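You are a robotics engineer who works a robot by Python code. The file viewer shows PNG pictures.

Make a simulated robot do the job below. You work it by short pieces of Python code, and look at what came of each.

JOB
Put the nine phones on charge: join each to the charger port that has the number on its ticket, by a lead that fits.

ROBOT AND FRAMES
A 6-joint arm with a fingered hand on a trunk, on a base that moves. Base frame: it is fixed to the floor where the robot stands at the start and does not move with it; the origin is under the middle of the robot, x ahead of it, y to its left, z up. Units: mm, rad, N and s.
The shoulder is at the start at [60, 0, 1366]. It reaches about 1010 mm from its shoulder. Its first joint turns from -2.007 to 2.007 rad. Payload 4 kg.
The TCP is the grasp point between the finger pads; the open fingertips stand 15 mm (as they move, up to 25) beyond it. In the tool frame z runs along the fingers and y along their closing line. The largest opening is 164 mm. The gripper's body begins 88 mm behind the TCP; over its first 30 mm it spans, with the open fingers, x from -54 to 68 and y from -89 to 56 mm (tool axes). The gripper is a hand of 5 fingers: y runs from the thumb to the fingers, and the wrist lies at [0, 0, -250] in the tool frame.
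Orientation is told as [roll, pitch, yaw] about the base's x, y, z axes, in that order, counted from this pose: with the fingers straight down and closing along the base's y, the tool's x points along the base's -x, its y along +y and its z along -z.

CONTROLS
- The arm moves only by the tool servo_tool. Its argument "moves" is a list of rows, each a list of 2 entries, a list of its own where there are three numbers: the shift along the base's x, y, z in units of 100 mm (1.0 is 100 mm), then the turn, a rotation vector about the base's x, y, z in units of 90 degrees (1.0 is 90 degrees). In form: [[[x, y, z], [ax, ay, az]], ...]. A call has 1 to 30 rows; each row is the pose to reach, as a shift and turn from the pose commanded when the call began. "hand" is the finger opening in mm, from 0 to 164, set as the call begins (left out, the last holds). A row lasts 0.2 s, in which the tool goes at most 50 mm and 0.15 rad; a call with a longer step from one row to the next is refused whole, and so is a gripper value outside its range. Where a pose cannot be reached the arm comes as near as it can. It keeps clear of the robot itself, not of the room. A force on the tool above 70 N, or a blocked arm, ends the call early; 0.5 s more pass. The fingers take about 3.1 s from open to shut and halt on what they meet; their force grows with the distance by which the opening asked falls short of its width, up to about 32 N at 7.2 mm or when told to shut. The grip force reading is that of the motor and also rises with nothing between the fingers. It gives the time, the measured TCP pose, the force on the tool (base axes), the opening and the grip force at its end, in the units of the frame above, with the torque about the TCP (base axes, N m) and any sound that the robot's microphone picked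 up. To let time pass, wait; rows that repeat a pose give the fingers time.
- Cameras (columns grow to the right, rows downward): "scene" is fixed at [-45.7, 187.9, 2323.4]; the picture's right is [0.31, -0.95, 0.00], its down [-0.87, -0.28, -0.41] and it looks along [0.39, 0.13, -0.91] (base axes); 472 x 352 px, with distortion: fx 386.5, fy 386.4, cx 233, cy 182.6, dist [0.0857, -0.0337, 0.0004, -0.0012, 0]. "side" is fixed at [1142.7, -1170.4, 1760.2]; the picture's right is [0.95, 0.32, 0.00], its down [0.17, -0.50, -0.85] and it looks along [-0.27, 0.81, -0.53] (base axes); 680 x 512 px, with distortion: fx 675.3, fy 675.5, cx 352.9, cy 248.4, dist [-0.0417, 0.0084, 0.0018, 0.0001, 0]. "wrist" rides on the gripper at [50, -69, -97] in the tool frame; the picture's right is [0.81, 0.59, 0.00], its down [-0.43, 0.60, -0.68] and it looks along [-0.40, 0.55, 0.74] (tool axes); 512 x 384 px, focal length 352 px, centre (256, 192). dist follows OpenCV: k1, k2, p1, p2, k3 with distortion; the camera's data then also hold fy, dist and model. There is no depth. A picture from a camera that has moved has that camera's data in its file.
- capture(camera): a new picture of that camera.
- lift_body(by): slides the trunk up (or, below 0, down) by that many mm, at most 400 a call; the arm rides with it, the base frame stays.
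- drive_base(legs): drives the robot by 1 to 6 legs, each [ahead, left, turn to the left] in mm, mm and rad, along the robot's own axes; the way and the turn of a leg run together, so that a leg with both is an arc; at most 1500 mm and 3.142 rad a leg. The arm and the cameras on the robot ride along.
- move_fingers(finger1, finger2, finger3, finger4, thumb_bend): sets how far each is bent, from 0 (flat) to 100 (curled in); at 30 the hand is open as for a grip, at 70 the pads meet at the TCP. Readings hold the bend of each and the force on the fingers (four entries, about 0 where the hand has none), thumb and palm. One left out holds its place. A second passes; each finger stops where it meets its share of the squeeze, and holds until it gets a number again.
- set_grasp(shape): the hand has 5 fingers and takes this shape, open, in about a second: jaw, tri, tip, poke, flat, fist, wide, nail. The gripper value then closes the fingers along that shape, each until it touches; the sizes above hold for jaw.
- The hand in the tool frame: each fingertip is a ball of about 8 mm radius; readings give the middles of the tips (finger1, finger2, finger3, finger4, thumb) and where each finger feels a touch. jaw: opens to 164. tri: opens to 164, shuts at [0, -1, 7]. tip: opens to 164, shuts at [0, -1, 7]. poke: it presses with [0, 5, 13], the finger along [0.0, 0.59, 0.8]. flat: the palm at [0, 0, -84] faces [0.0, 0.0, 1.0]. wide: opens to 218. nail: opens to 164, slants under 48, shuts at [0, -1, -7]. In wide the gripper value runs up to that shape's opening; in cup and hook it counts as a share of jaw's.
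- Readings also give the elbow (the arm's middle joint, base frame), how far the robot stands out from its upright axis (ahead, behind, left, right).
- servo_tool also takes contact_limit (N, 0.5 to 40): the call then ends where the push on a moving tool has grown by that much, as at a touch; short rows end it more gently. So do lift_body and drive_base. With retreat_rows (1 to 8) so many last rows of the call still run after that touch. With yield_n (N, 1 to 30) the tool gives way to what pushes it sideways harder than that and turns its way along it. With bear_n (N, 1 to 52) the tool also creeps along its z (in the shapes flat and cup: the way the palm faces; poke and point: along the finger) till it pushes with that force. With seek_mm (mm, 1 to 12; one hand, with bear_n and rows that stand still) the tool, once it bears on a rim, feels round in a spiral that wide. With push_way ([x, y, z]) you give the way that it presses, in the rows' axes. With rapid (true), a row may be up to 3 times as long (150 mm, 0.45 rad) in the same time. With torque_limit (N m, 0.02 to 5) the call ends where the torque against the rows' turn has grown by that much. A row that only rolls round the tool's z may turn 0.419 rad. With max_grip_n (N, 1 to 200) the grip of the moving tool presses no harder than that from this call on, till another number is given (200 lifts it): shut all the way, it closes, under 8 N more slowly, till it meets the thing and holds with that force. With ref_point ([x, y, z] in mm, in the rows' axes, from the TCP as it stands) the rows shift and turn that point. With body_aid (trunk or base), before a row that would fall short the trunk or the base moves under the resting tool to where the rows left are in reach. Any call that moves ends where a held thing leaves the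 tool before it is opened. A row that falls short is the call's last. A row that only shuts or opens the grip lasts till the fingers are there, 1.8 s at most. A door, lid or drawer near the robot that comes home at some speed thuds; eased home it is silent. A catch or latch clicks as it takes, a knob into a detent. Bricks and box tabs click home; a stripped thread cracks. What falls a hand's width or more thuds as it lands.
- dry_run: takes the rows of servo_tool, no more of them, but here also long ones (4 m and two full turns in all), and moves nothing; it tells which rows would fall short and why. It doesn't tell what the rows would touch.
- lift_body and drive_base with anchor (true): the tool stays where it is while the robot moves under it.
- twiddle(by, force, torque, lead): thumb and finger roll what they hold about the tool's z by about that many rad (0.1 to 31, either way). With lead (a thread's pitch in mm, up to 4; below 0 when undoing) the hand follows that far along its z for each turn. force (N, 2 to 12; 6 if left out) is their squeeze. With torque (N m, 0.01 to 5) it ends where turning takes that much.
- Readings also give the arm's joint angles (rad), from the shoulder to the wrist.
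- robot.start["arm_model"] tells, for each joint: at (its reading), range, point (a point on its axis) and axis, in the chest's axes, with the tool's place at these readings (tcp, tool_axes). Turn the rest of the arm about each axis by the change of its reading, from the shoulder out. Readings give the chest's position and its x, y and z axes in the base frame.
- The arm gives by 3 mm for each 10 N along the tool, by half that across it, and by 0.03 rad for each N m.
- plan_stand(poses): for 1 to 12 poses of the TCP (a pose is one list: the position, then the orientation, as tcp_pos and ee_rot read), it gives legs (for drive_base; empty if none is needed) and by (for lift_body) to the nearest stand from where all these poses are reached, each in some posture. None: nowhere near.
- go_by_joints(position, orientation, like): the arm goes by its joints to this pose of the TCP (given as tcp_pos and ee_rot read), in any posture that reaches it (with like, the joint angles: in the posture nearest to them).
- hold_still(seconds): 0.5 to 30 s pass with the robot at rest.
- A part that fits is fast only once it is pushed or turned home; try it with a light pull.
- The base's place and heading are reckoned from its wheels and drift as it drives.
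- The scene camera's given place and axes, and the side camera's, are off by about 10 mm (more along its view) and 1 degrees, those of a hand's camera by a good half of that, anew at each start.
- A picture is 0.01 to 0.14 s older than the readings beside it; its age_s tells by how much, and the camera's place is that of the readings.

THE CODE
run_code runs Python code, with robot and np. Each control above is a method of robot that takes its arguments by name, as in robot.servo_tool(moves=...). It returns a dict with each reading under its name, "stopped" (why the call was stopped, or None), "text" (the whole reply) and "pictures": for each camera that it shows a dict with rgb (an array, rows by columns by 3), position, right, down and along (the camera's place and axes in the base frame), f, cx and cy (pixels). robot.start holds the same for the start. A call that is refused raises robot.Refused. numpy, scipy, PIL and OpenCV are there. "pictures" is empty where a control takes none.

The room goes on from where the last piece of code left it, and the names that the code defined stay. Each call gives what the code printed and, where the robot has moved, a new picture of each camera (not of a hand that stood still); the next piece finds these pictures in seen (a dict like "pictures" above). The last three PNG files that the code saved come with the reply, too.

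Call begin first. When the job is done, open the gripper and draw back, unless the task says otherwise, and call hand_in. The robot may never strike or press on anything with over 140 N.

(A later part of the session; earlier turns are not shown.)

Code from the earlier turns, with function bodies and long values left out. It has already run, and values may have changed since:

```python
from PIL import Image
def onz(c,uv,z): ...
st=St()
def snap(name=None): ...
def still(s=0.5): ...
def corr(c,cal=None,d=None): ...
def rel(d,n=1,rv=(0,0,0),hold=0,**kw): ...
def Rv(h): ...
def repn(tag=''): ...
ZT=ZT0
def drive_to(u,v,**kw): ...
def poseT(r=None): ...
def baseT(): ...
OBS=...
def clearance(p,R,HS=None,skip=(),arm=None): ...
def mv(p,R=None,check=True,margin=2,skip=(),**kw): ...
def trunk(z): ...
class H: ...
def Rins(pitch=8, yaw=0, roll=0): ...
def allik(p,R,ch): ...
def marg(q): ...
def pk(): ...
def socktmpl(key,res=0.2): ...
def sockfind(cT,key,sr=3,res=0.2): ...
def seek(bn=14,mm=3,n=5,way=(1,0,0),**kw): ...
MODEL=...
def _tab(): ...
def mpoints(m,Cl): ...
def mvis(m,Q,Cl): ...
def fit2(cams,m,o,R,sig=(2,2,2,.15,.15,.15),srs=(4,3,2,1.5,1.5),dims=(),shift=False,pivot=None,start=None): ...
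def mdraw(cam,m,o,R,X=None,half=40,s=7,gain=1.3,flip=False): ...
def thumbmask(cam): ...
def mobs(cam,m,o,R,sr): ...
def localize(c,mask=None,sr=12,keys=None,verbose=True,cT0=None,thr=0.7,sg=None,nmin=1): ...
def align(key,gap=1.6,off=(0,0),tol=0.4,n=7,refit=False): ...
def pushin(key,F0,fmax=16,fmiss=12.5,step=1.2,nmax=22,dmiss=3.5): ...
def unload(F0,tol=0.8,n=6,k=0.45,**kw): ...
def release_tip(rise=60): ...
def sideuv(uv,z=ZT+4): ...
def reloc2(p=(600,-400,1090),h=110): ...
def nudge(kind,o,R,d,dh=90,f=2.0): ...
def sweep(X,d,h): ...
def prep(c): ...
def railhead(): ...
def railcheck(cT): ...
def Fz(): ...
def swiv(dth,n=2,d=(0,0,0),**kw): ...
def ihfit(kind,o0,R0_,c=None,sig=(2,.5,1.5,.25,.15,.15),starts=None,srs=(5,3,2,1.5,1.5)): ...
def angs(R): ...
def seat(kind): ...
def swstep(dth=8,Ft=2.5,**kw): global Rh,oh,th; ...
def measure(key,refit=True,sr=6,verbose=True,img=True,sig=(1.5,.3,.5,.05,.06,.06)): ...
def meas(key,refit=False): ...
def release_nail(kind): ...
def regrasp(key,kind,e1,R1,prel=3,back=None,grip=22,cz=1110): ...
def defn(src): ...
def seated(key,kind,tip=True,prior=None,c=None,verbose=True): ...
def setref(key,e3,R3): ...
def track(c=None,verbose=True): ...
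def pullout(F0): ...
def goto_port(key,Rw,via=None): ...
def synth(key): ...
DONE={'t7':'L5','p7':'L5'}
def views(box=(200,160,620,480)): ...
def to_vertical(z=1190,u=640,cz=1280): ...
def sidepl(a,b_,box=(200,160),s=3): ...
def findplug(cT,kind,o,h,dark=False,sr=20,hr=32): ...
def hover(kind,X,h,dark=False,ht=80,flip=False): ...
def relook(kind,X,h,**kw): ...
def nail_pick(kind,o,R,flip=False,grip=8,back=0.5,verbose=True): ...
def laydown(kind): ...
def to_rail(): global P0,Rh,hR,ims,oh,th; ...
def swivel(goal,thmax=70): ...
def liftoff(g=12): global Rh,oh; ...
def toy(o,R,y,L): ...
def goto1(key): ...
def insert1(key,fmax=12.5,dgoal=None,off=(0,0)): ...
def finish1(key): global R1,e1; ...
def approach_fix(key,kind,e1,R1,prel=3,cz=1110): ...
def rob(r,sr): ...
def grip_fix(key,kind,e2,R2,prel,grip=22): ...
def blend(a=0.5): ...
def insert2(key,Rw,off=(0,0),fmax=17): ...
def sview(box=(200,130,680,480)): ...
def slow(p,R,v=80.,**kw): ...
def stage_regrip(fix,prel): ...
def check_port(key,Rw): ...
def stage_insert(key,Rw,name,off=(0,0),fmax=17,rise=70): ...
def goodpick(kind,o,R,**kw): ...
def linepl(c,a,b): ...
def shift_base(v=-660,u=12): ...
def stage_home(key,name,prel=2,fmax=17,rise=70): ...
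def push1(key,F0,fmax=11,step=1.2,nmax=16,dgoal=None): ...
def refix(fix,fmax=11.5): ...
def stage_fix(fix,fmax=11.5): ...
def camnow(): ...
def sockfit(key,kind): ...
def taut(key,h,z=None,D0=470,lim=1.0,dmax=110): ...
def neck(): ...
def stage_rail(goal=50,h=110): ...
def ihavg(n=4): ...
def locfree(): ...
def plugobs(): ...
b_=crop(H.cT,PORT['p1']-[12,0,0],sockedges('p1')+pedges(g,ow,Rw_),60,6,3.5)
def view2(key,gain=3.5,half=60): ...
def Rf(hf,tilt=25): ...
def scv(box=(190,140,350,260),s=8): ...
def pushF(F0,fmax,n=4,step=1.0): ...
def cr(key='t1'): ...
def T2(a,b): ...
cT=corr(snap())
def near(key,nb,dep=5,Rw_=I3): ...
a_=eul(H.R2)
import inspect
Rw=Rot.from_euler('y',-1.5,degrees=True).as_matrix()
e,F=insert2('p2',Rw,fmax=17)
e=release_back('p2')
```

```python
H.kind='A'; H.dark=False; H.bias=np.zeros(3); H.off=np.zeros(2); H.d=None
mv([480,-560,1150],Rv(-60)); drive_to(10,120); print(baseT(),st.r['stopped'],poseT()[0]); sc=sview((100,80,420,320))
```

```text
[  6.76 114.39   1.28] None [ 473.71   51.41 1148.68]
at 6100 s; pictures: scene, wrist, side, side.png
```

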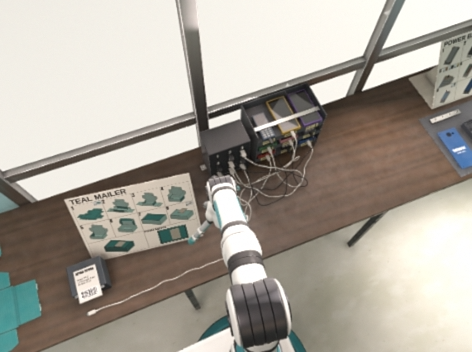

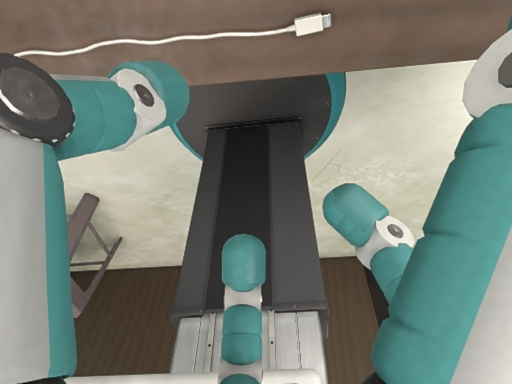

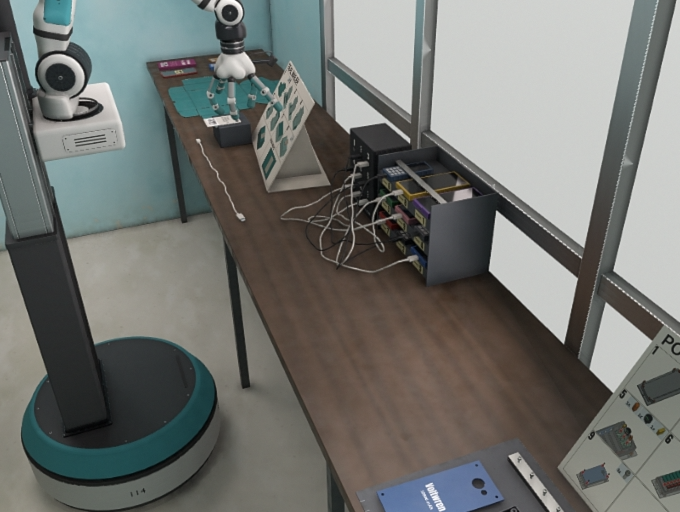

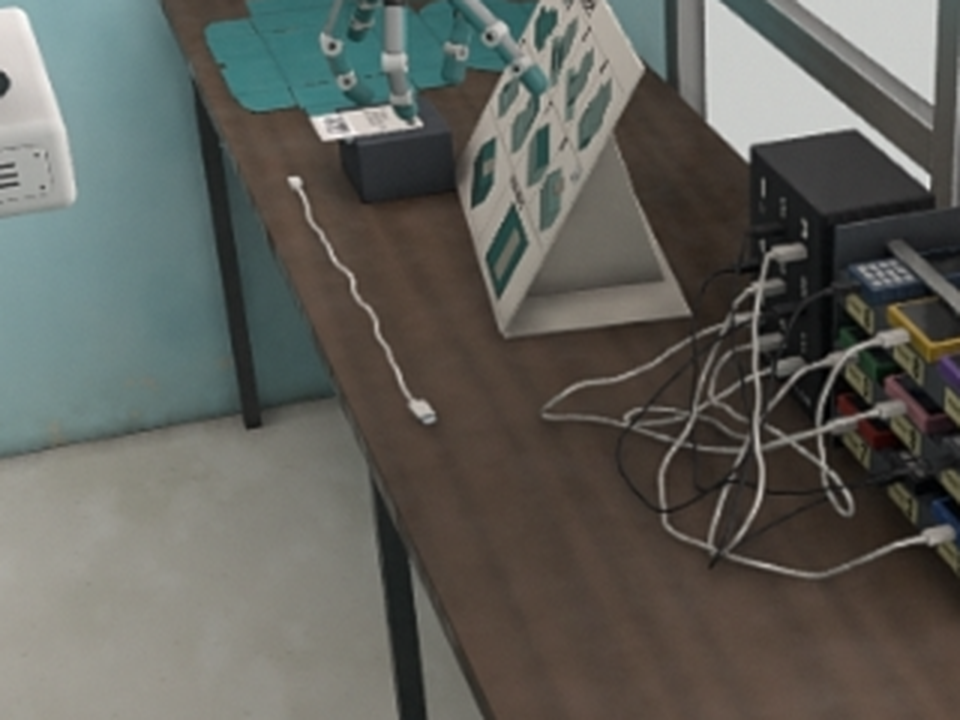

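```python
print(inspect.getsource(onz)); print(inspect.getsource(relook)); cT=corr(snap()); a_=onz(cT,295,28,ZT+4); b_=onz(cT,331,20,ZT+4); print(a_,b_, onz(cT,323,22,ZT+4), np.degrees(np.arctan2(*(b_-a_)[[1,0]])))
print(onz(cT,190,84,ZT),onz(cT,500,57,ZT))
```

```text
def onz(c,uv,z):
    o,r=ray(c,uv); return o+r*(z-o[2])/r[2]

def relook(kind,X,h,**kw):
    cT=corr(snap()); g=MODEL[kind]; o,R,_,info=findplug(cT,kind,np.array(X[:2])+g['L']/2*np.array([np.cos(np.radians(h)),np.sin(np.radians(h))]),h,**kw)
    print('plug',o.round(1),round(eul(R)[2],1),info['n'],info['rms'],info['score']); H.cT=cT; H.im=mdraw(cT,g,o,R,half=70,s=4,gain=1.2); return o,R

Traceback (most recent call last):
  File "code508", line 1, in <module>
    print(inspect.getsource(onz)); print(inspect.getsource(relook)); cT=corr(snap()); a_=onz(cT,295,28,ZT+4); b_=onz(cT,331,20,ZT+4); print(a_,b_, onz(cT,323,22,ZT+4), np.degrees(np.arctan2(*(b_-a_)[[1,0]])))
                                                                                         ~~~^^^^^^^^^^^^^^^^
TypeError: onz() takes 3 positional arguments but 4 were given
at 6100 s; pictures: none, as the robot has not moved
```

```python
cT=corr(snap()); a_=onz(cT,(295,28),ZT+4); b_=onz(cT,(323,22),ZT+4); hh=np.degrees(np.arctan2(*(b_-a_)[[1,0]])); print(a_,b_,hh)
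print(onz(cT,(190,84),ZT),onz(cT,(500,57),ZT))
o,R=hover('A',(a_+b_)/2,hh); Image.fromarray(H.im).save('ih.png'); print(st.r['joint angles'])
```

```text
[436.07   9.68 855.3 ] [439.32 -19.53 855.3 ] -83.65725664539295
[382.9  135.28 851.3 ] [ 382.58 -218.16  851.3 ]
plug [439.7 -18.1 855. ] -83.2 93 0.37 63.2
[0.353, 0.625, 0.0, 2.159, 0.009, 0.354, 2.691]
at 6104 s; pictures: scene, wrist, side, ih.png
```

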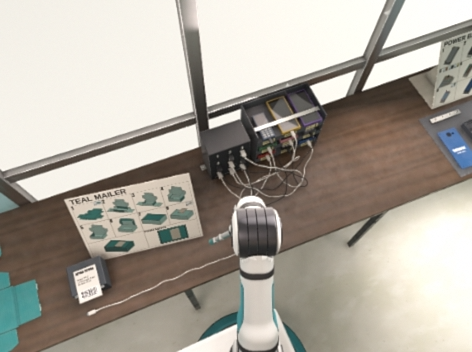

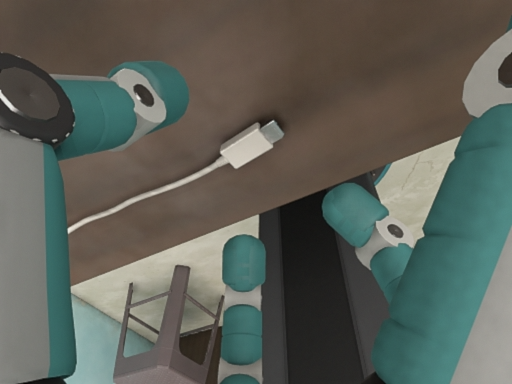

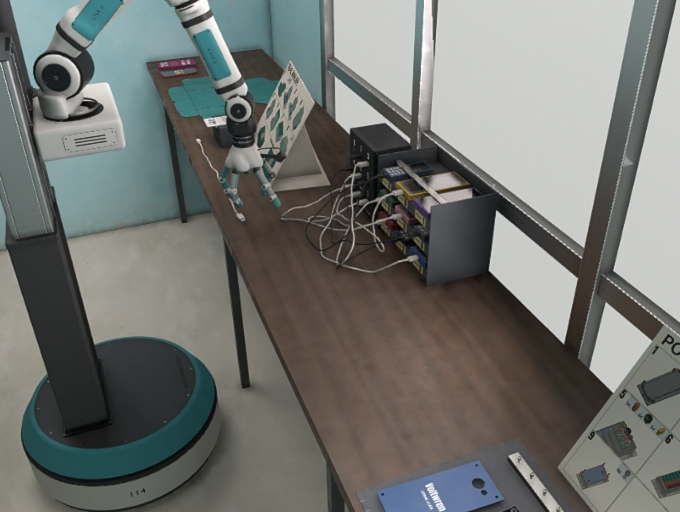

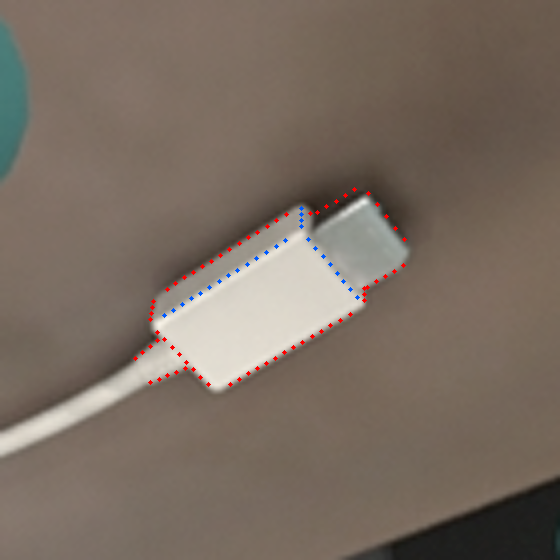

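```python
print(goodpick('A',o,R,back=1.0))
```

```text
picked p [435.68  -1.4  874.88] w 16.9 gf 8.3 ff [0.0, 3.8, 3.5, 0.1, 7.4, 0.0] F [-0.15 -0.09 -0.22] tips [8.9, 13.1, -8.6] [-8.8, 12.2, -8.3] [0.0, -15.7, -7.7] [[9.9, 6.2, -4.3], [-8.9, 5.3, -3.2], [-1.4, -10.2, -7.4]] 
  in hand [15.4 -0.7 -3.8] th 2 yaw -2 roll 3 30.7
True
at 6115 s; pictures: scene, wrist, side, ih.png
```

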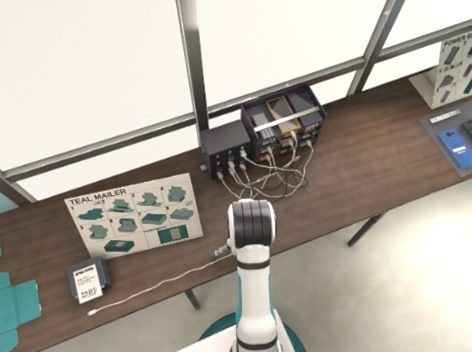

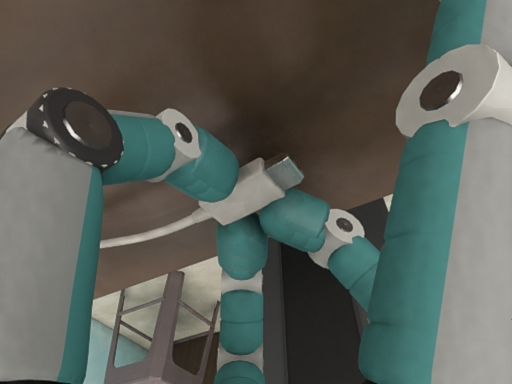

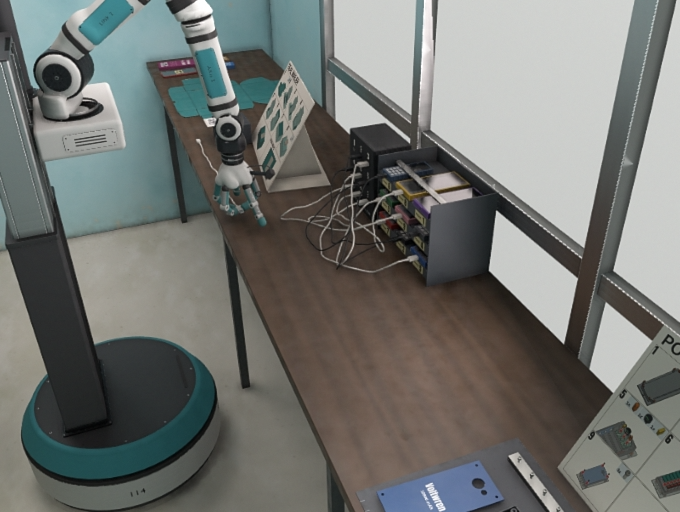

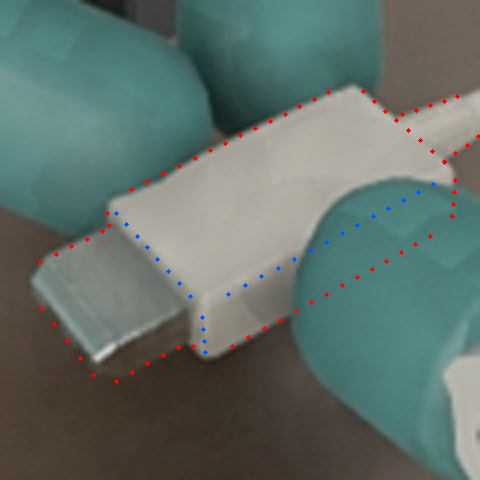

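```python
slow([445,-20,955],Rv(-83),v=70); slow([455,-170,960],Rv(-80),v=70); print(Fz(),st.r['finger forces']); s2=scv((60,170,330,340),4)
```

```text
[0.56 0.06 0.  ] [0.0, 4.4, 4.0, 0.0, 8.5, 0.0]
at 6120 s; pictures: scene, wrist, side, sc.png
```

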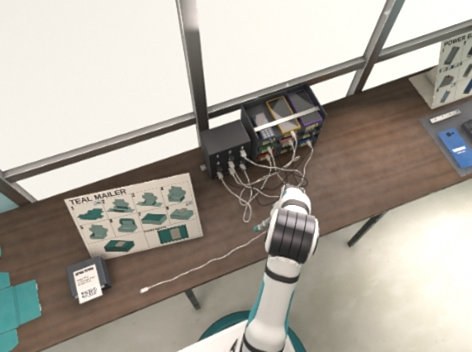

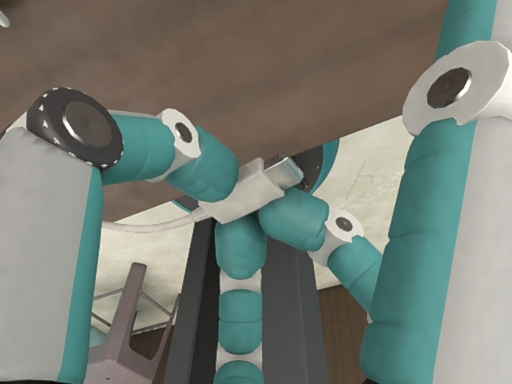

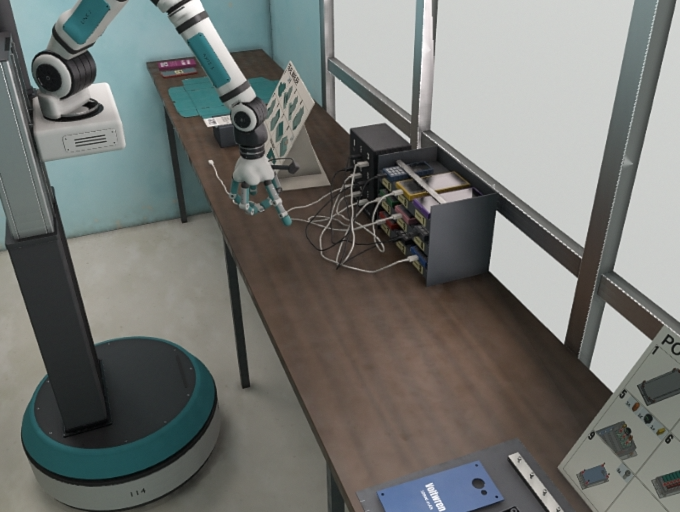

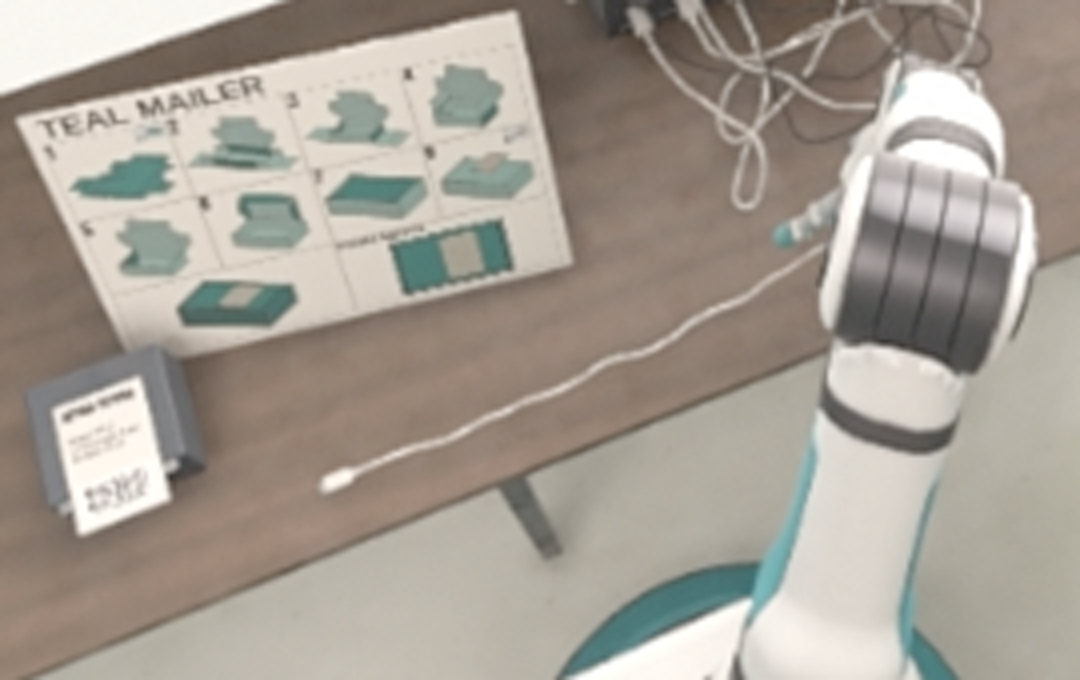

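```python
slow([472,-200,955],Rv(-80),v=70)
for v_ in (-60,-240):
    drive_to(10,v_,contact_limit=6); print(baseT(),poseT()[0],st.r['stopped'],st.r['finger forces'][4])
s2=scv((150,120,420,310),4)
```

```text
[ 10.68 -66.44   1.1 ] [ 479.08 -377.78  955.58] None 8.0
[  14.68 -238.      0.99] [ 478.8  -548.62  954.88] None 8.0
at 6129 s; pictures: scene, wrist, side, sc.png
```

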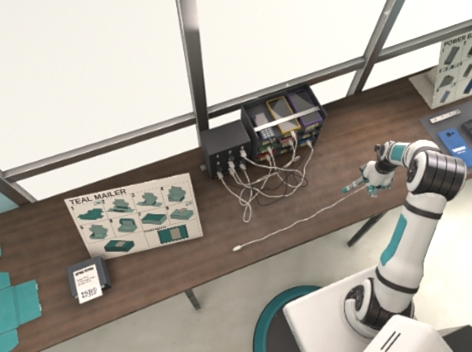

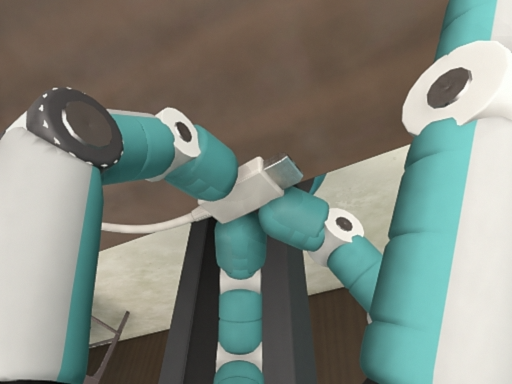

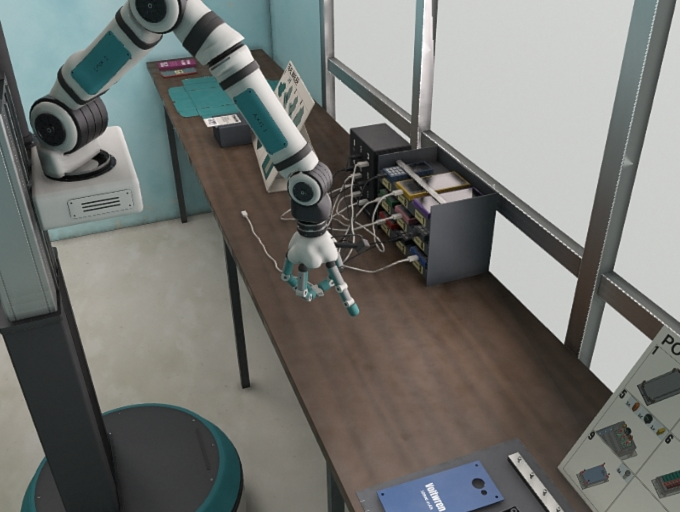

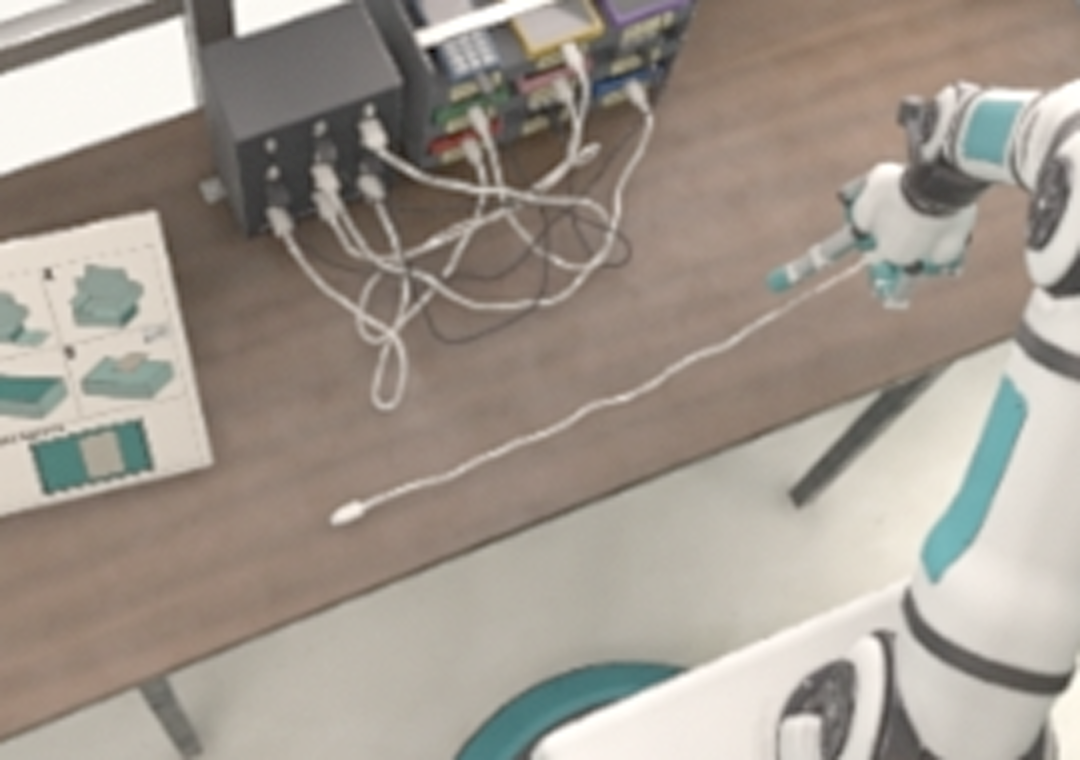

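```python
print(OBS['pbsign']); drive_to(15,-489,contact_limit=6); print(baseT(),poseT()[0],st.r['stopped'],st.r['finger forces'][4])
slow([520,-865,950],Rv(-65),v=70); print(clearance(*poseT())); slow([600,-860,935],Rv(-45),v=70); print(clearance(*poseT())); slow([620,-820,900],Rv(-45),v=70); print(st.r['joint angles']); s2=scv((200,80,470,270),4)
```

```text
([725, -1500, 800], [915, -1045, 1125])
[  13.34 -480.56    1.28] [ 477.55 -796.36  954.48] None 8.1
(87.8, 'table', 'finger4.2')
(72.9, 'table', 'finger4.2')
[0.574, 1.079, 0.0, 1.293, 0.002, 0.768, 1.803]
at 6139 s; pictures: scene, wrist, side, sc.png
```

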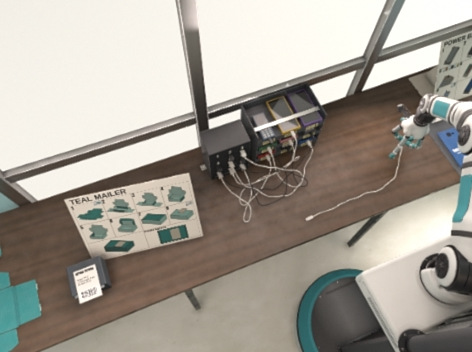

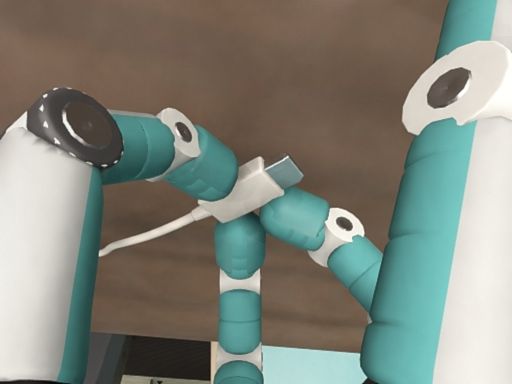

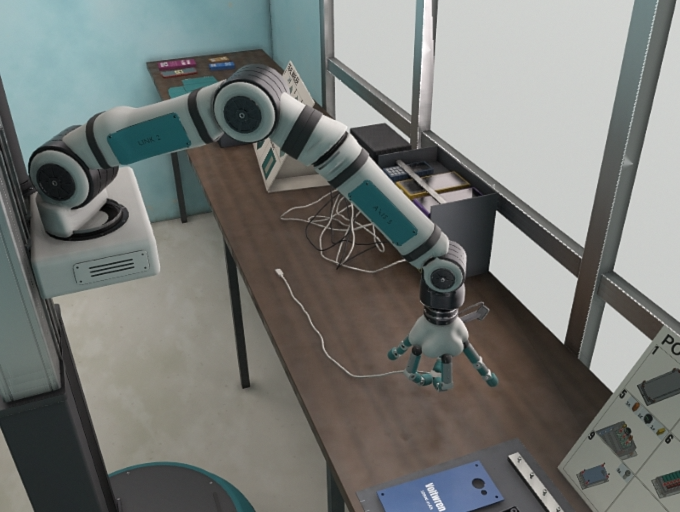

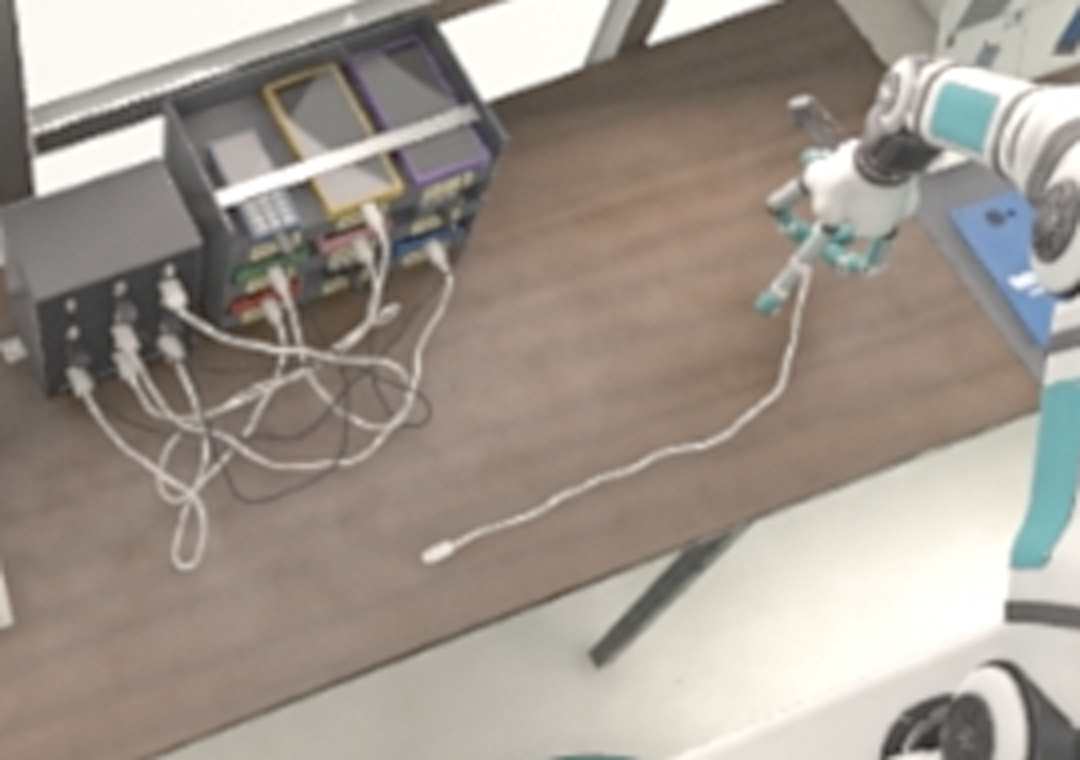

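```python
laydown('A'); still(0.5); o,R=relook('A',np.array([620,-820]),-45); imA=H.im; oA,RA=o,R
mv([600,-700,1080],Rv(0)); mv([590,-450,1100],Rv(60)); cc=reloc2((600,-420,1100),110); print(cc is not None, baseT()); sc=sview(); Image.fromarray(imA).save('ih.png')
```

```text
laid at 9.7
plug [ 635.1 -830.6  855. ] -36.4 95 0.52 57.7
short 5.1 0.009
  loc ['t1', 'td4', 'td7', 'td2', 'tt1', 's1'] rms 0.09 d [-1.11 -0.75 -1.69] [ 0.09 -0.   -0.28]
True [  11.78 -478.71    1.  ]
at 6155 s; pictures: scene, wrist, side, side.png, ih.png
```

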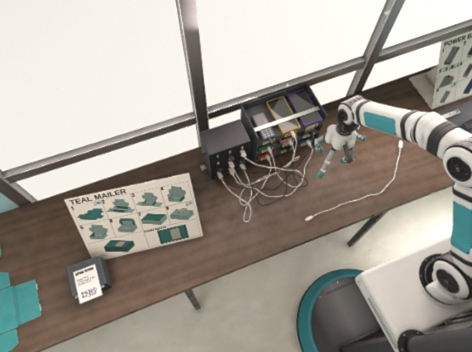

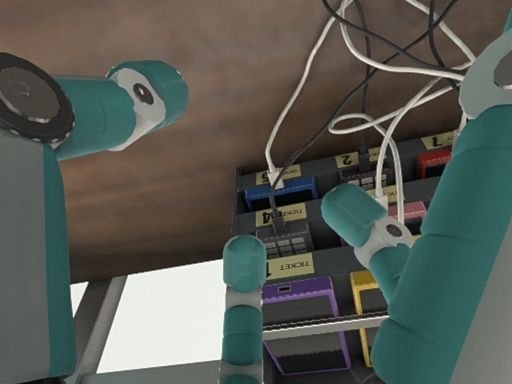

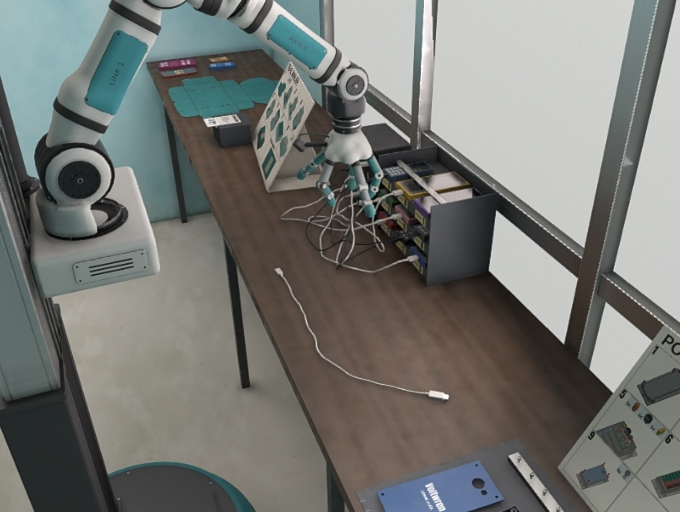

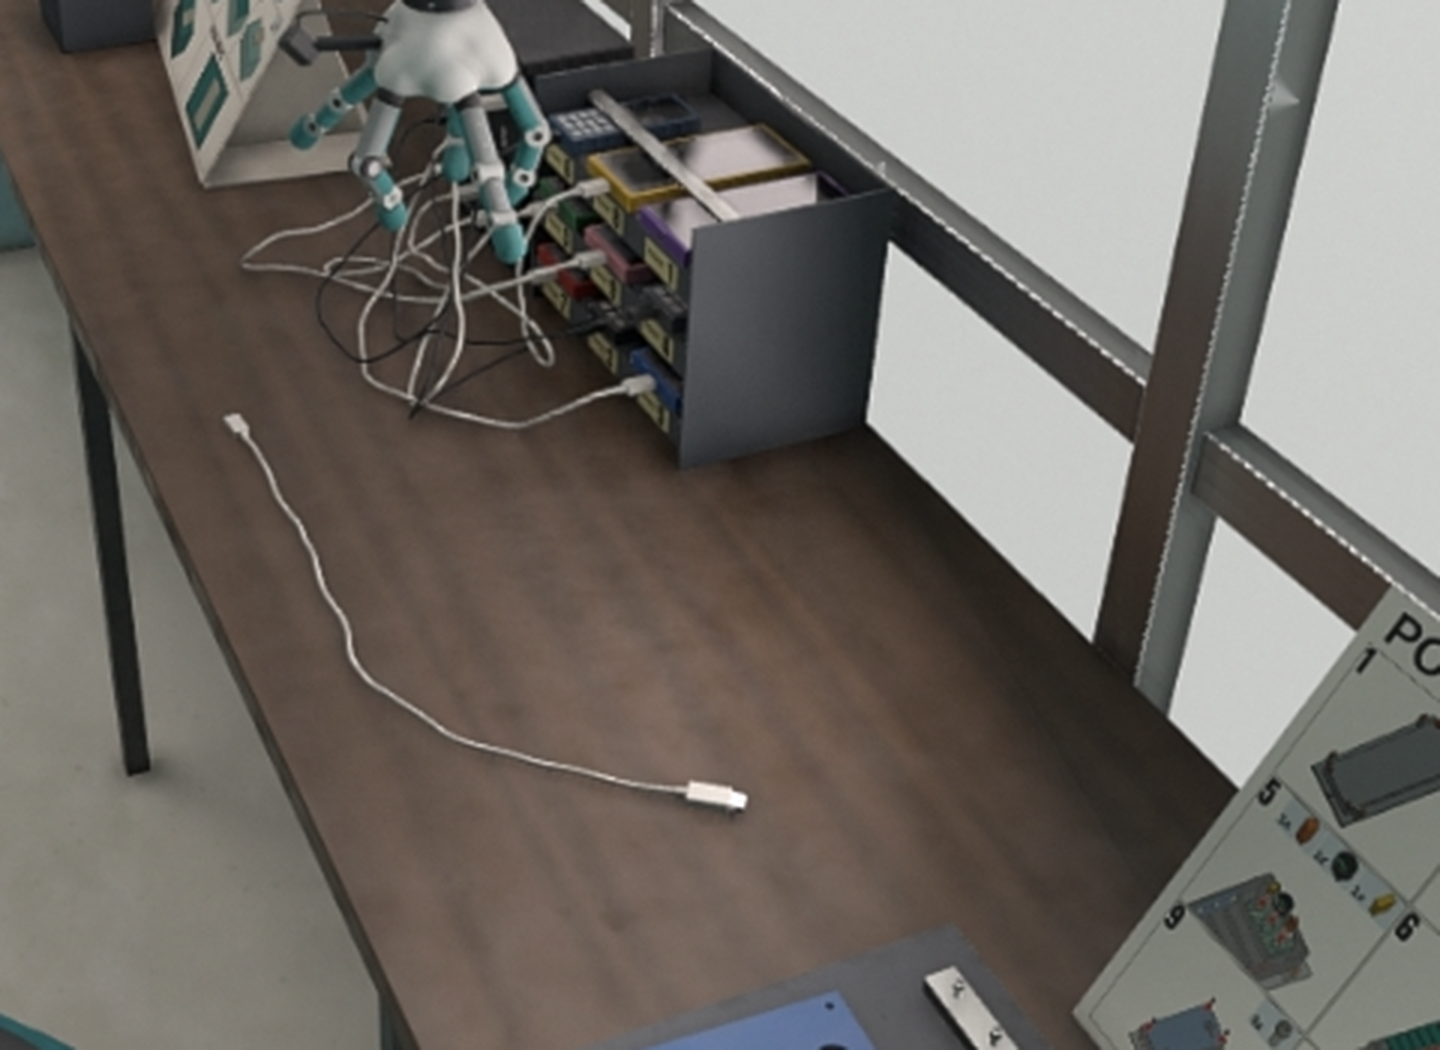

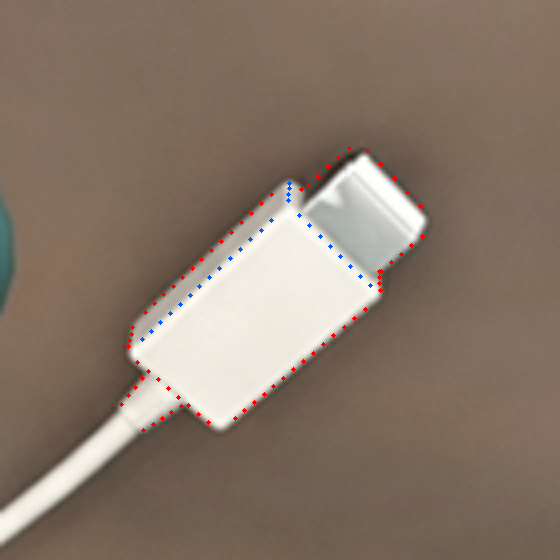

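```python
H.kind='C'; X,h=sidepl((241,431),(231,416),box=(200,130)); print(X,h); o,R=hover('C',X,90); Image.fromarray(H.im).save('ih.png'); print(st.r['joint angles'])
```

```text
[ 461.33 -307.07  855.3 ] 93.48419161828453
plug [ 464.5 -295.5  855. ] 95.6 93 0.6 53.0
[-0.469, 0.609, 0.0, 2.187, -0.002, 0.342, 0.489]
at 6158 s; pictures: scene, wrist, side, ih.png
```

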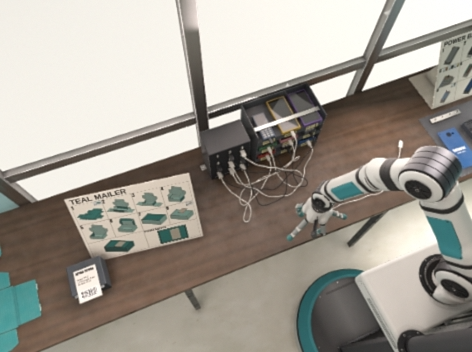

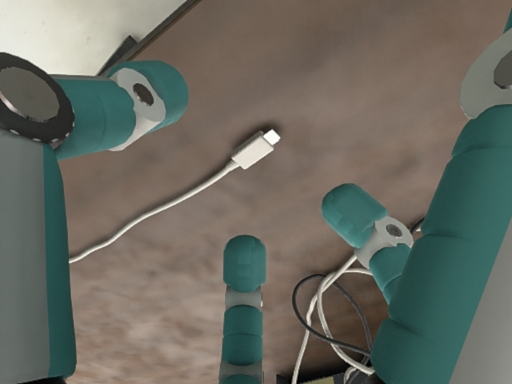

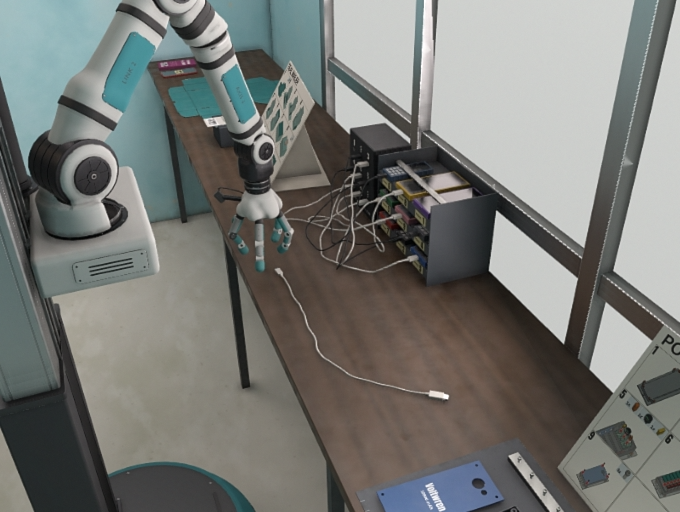

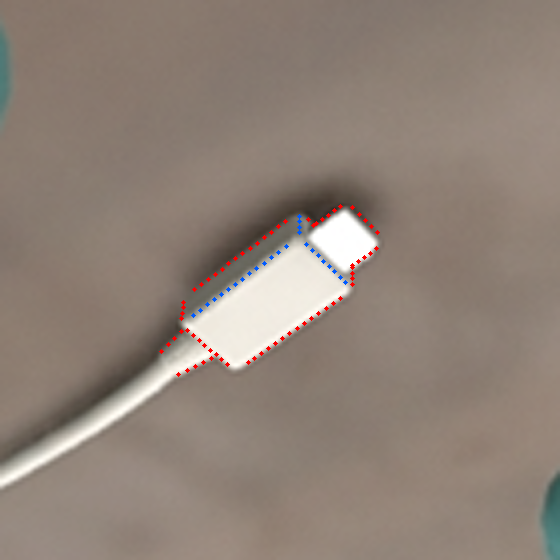

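```python
print(MODEL['C']); print(goodpick('C',o,R,back=1.0))
```

```text
{'L': 24.13, 'w': 12.65, 'h': 7.37, 'r': 1.2, 'l': 7.0, 'mw': 8.3, 'mh': 2.6, 'mr': 0.9, 'rl': 9.0, 'r1': 3.43, 'r2': 2.12, 'nonose': 0}
picked p [ 466.79 -308.66  874.14] w 12.5 gf 7.8 ff [0.0, 3.7, 3.5, 0.1, 7.3, 0.1] F [0.   0.29 0.11] tips [8.7, 11.2, -8.3] [-7.7, 10.5, -8.3] [-0.1, -14.4, -8.0] [[8.5, 4.9, -4.4], [-7.9, 4.0, -4.4], [-0.6, -7.5, -6.1]] 
  in hand [12.4 -0.  -3.7] th 1 yaw -2 roll 7 28.2
True
at 6169 s; pictures: scene, wrist, side, ih.png
```

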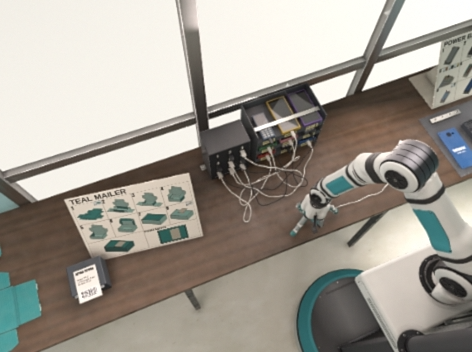

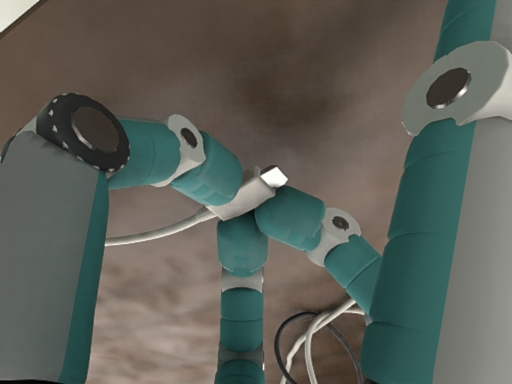

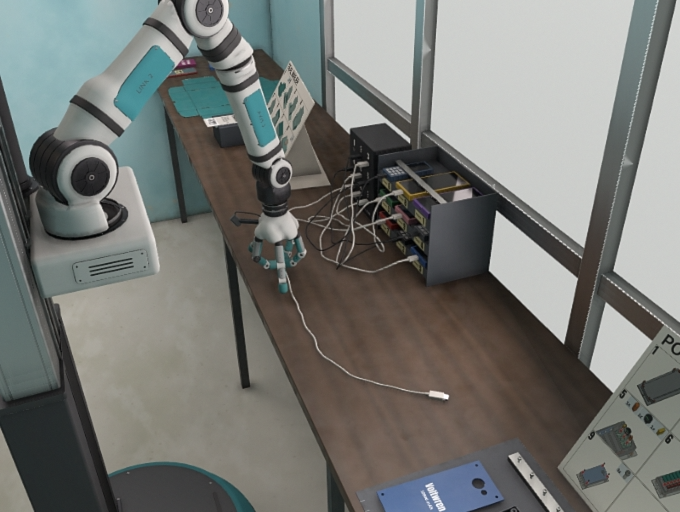

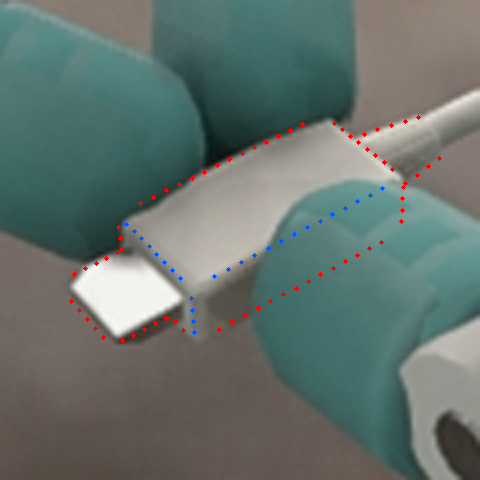

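```python
slow([490,-380,980],Rv(85),v=90); slow([570,-430,1100],Rv(60),v=90); stage_rail(50); ihbest(10); print(H.o,angs(H.R))
```

```text
loc ['t1', 'td9', 'td2', 'tt1', 's1'] rms 0.04 d [ 0.04  1.43 -0.  ] [ 0.02 -0.02 -0.36]
over rail [12.5 -0.8 -4.1] th -2 yaw 0 roll 6 20.9
seated p [ 778.83 -493.51 1060.94] w 10.2 gf 4.5 ff [0.0, 1.1, 1.0, 0.1, 2.2, 0.0] F [ 0.18 -0.02  1.  ] tips [7.4, 9.3, -8.2] [-8.4, 10.4, -6.6] [0.3, -12.7, -8.6] [[9.0, 4.8, -7.4], [-7.3, 4.7, -8.2], [0.0, -7.5, -8.0]] 
   [12.9 -0.2 -8.7] th 1 yaw -0 roll 2 26.2
8 | th 7 yaw -1 roll -1 cen [ 0.6 -0.2 -8.9] sc 28.9 w 10.1 ff [0.0, 1.9, 2.1, 0.1, 2.6] F [0.2 0.4 0.8] b 16.0
16 | th 10 yaw -1 roll 9 cen [ 0.7  0.1 -9.3] sc 28.6 w 10.1 ff [0.0, 2.2, 2.3, 0.0, 2.6] F [-0.1  0.1  0.5] b 16.0
24 | th 19 yaw -1 roll 2 cen [ 1.1  0.2 -9.2] sc 28.5 w 9.8 ff [0.0, 2.1, 2.2, 0.0, 2.8] F [ 0.1 -0.2  0.7] b 16.0
32 | th 27 yaw 2 roll -11 cen [ 1.6 -0.3 -9. ] sc 24.0 w 8.5 ff [0.1, 2.4, 0.0, 0.0, 2.5] F [0.1 0.1 0.3] b 16.0
40 | th 38 yaw 1 roll -9 cen [ 2.4 -0.3 -9.8] sc 31.6 w 8.4 ff [0.0, 2.7, 0.1, 0.0, 2.2] F [-0.2 -0.2  0.6] b 16.0
48 | th 47 yaw 2 roll -15 cen [  3.   -0.  -10.7] sc 30.9 w 8.1 ff [0.0, 4.3, 0.0, 0.0, 3.1] F [0.2 0.3 0.5] b 20.0
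56 | th 59 yaw 0 roll -15 cen [  4.2  -0.1 -10.8] sc 29.4 w 8.0 ff [0.1, 4.4, 0.1, 0.0, 3.9] F [0.6 1.5 1.5] b 20.0
off p [ 735.64 -493.05 1074.34] w 5.0 gf 8.2 ff [0.0, 6.0, 1.8, 0.1, 6.5, 0.0] F [-0.27 -0.16 -0.29] tips [6.6, 9.0, -8.0] [-5.3, 4.9, -8.9] [0.5, -9.5, -8.5] [[5.1, 5.3, -7.0], [0.2, 3.2, -12.6], [0.4, -7.1, -7.8]] 
   [10.3 -0.4 -0.6] th 59 yaw 3 roll -17 28.6
   33.5 [10.1 -0.  -0.1] th 58 yaw 3 roll -18 [[-8.8, -4.4, -2.1], [-11.3, 8.6, -1.7]]
   33.2 [10.2 -0.  -0.1] th 58 yaw 3 roll -18 [[-8.7, -4.4, -2.2], [-11.3, 8.6, -1.7]]
   33.2 [10.1 -0.  -0.1] th 58 yaw 3 roll -18 [[-8.8, -4.4, -2.2], [-11.3, 8.6, -1.7]]
   33.0 [10.1 -0.  -0.1] th 58 yaw 3 roll -18 [[-8.8, -4.4, -2.1], [-11.3, 8.6, -1.7]]
   32.9 [10.2 -0.1 -0.2] th 58 yaw 3 roll -18 [[-8.7, -4.5, -2.2], [-11.2, 8.6, -1.8]]
[10.14 -0.03 -0.11] th 58 yaw 3 roll -18
at 6209 s; pictures: scene, wrist, side, ih.png, ih2.png
```

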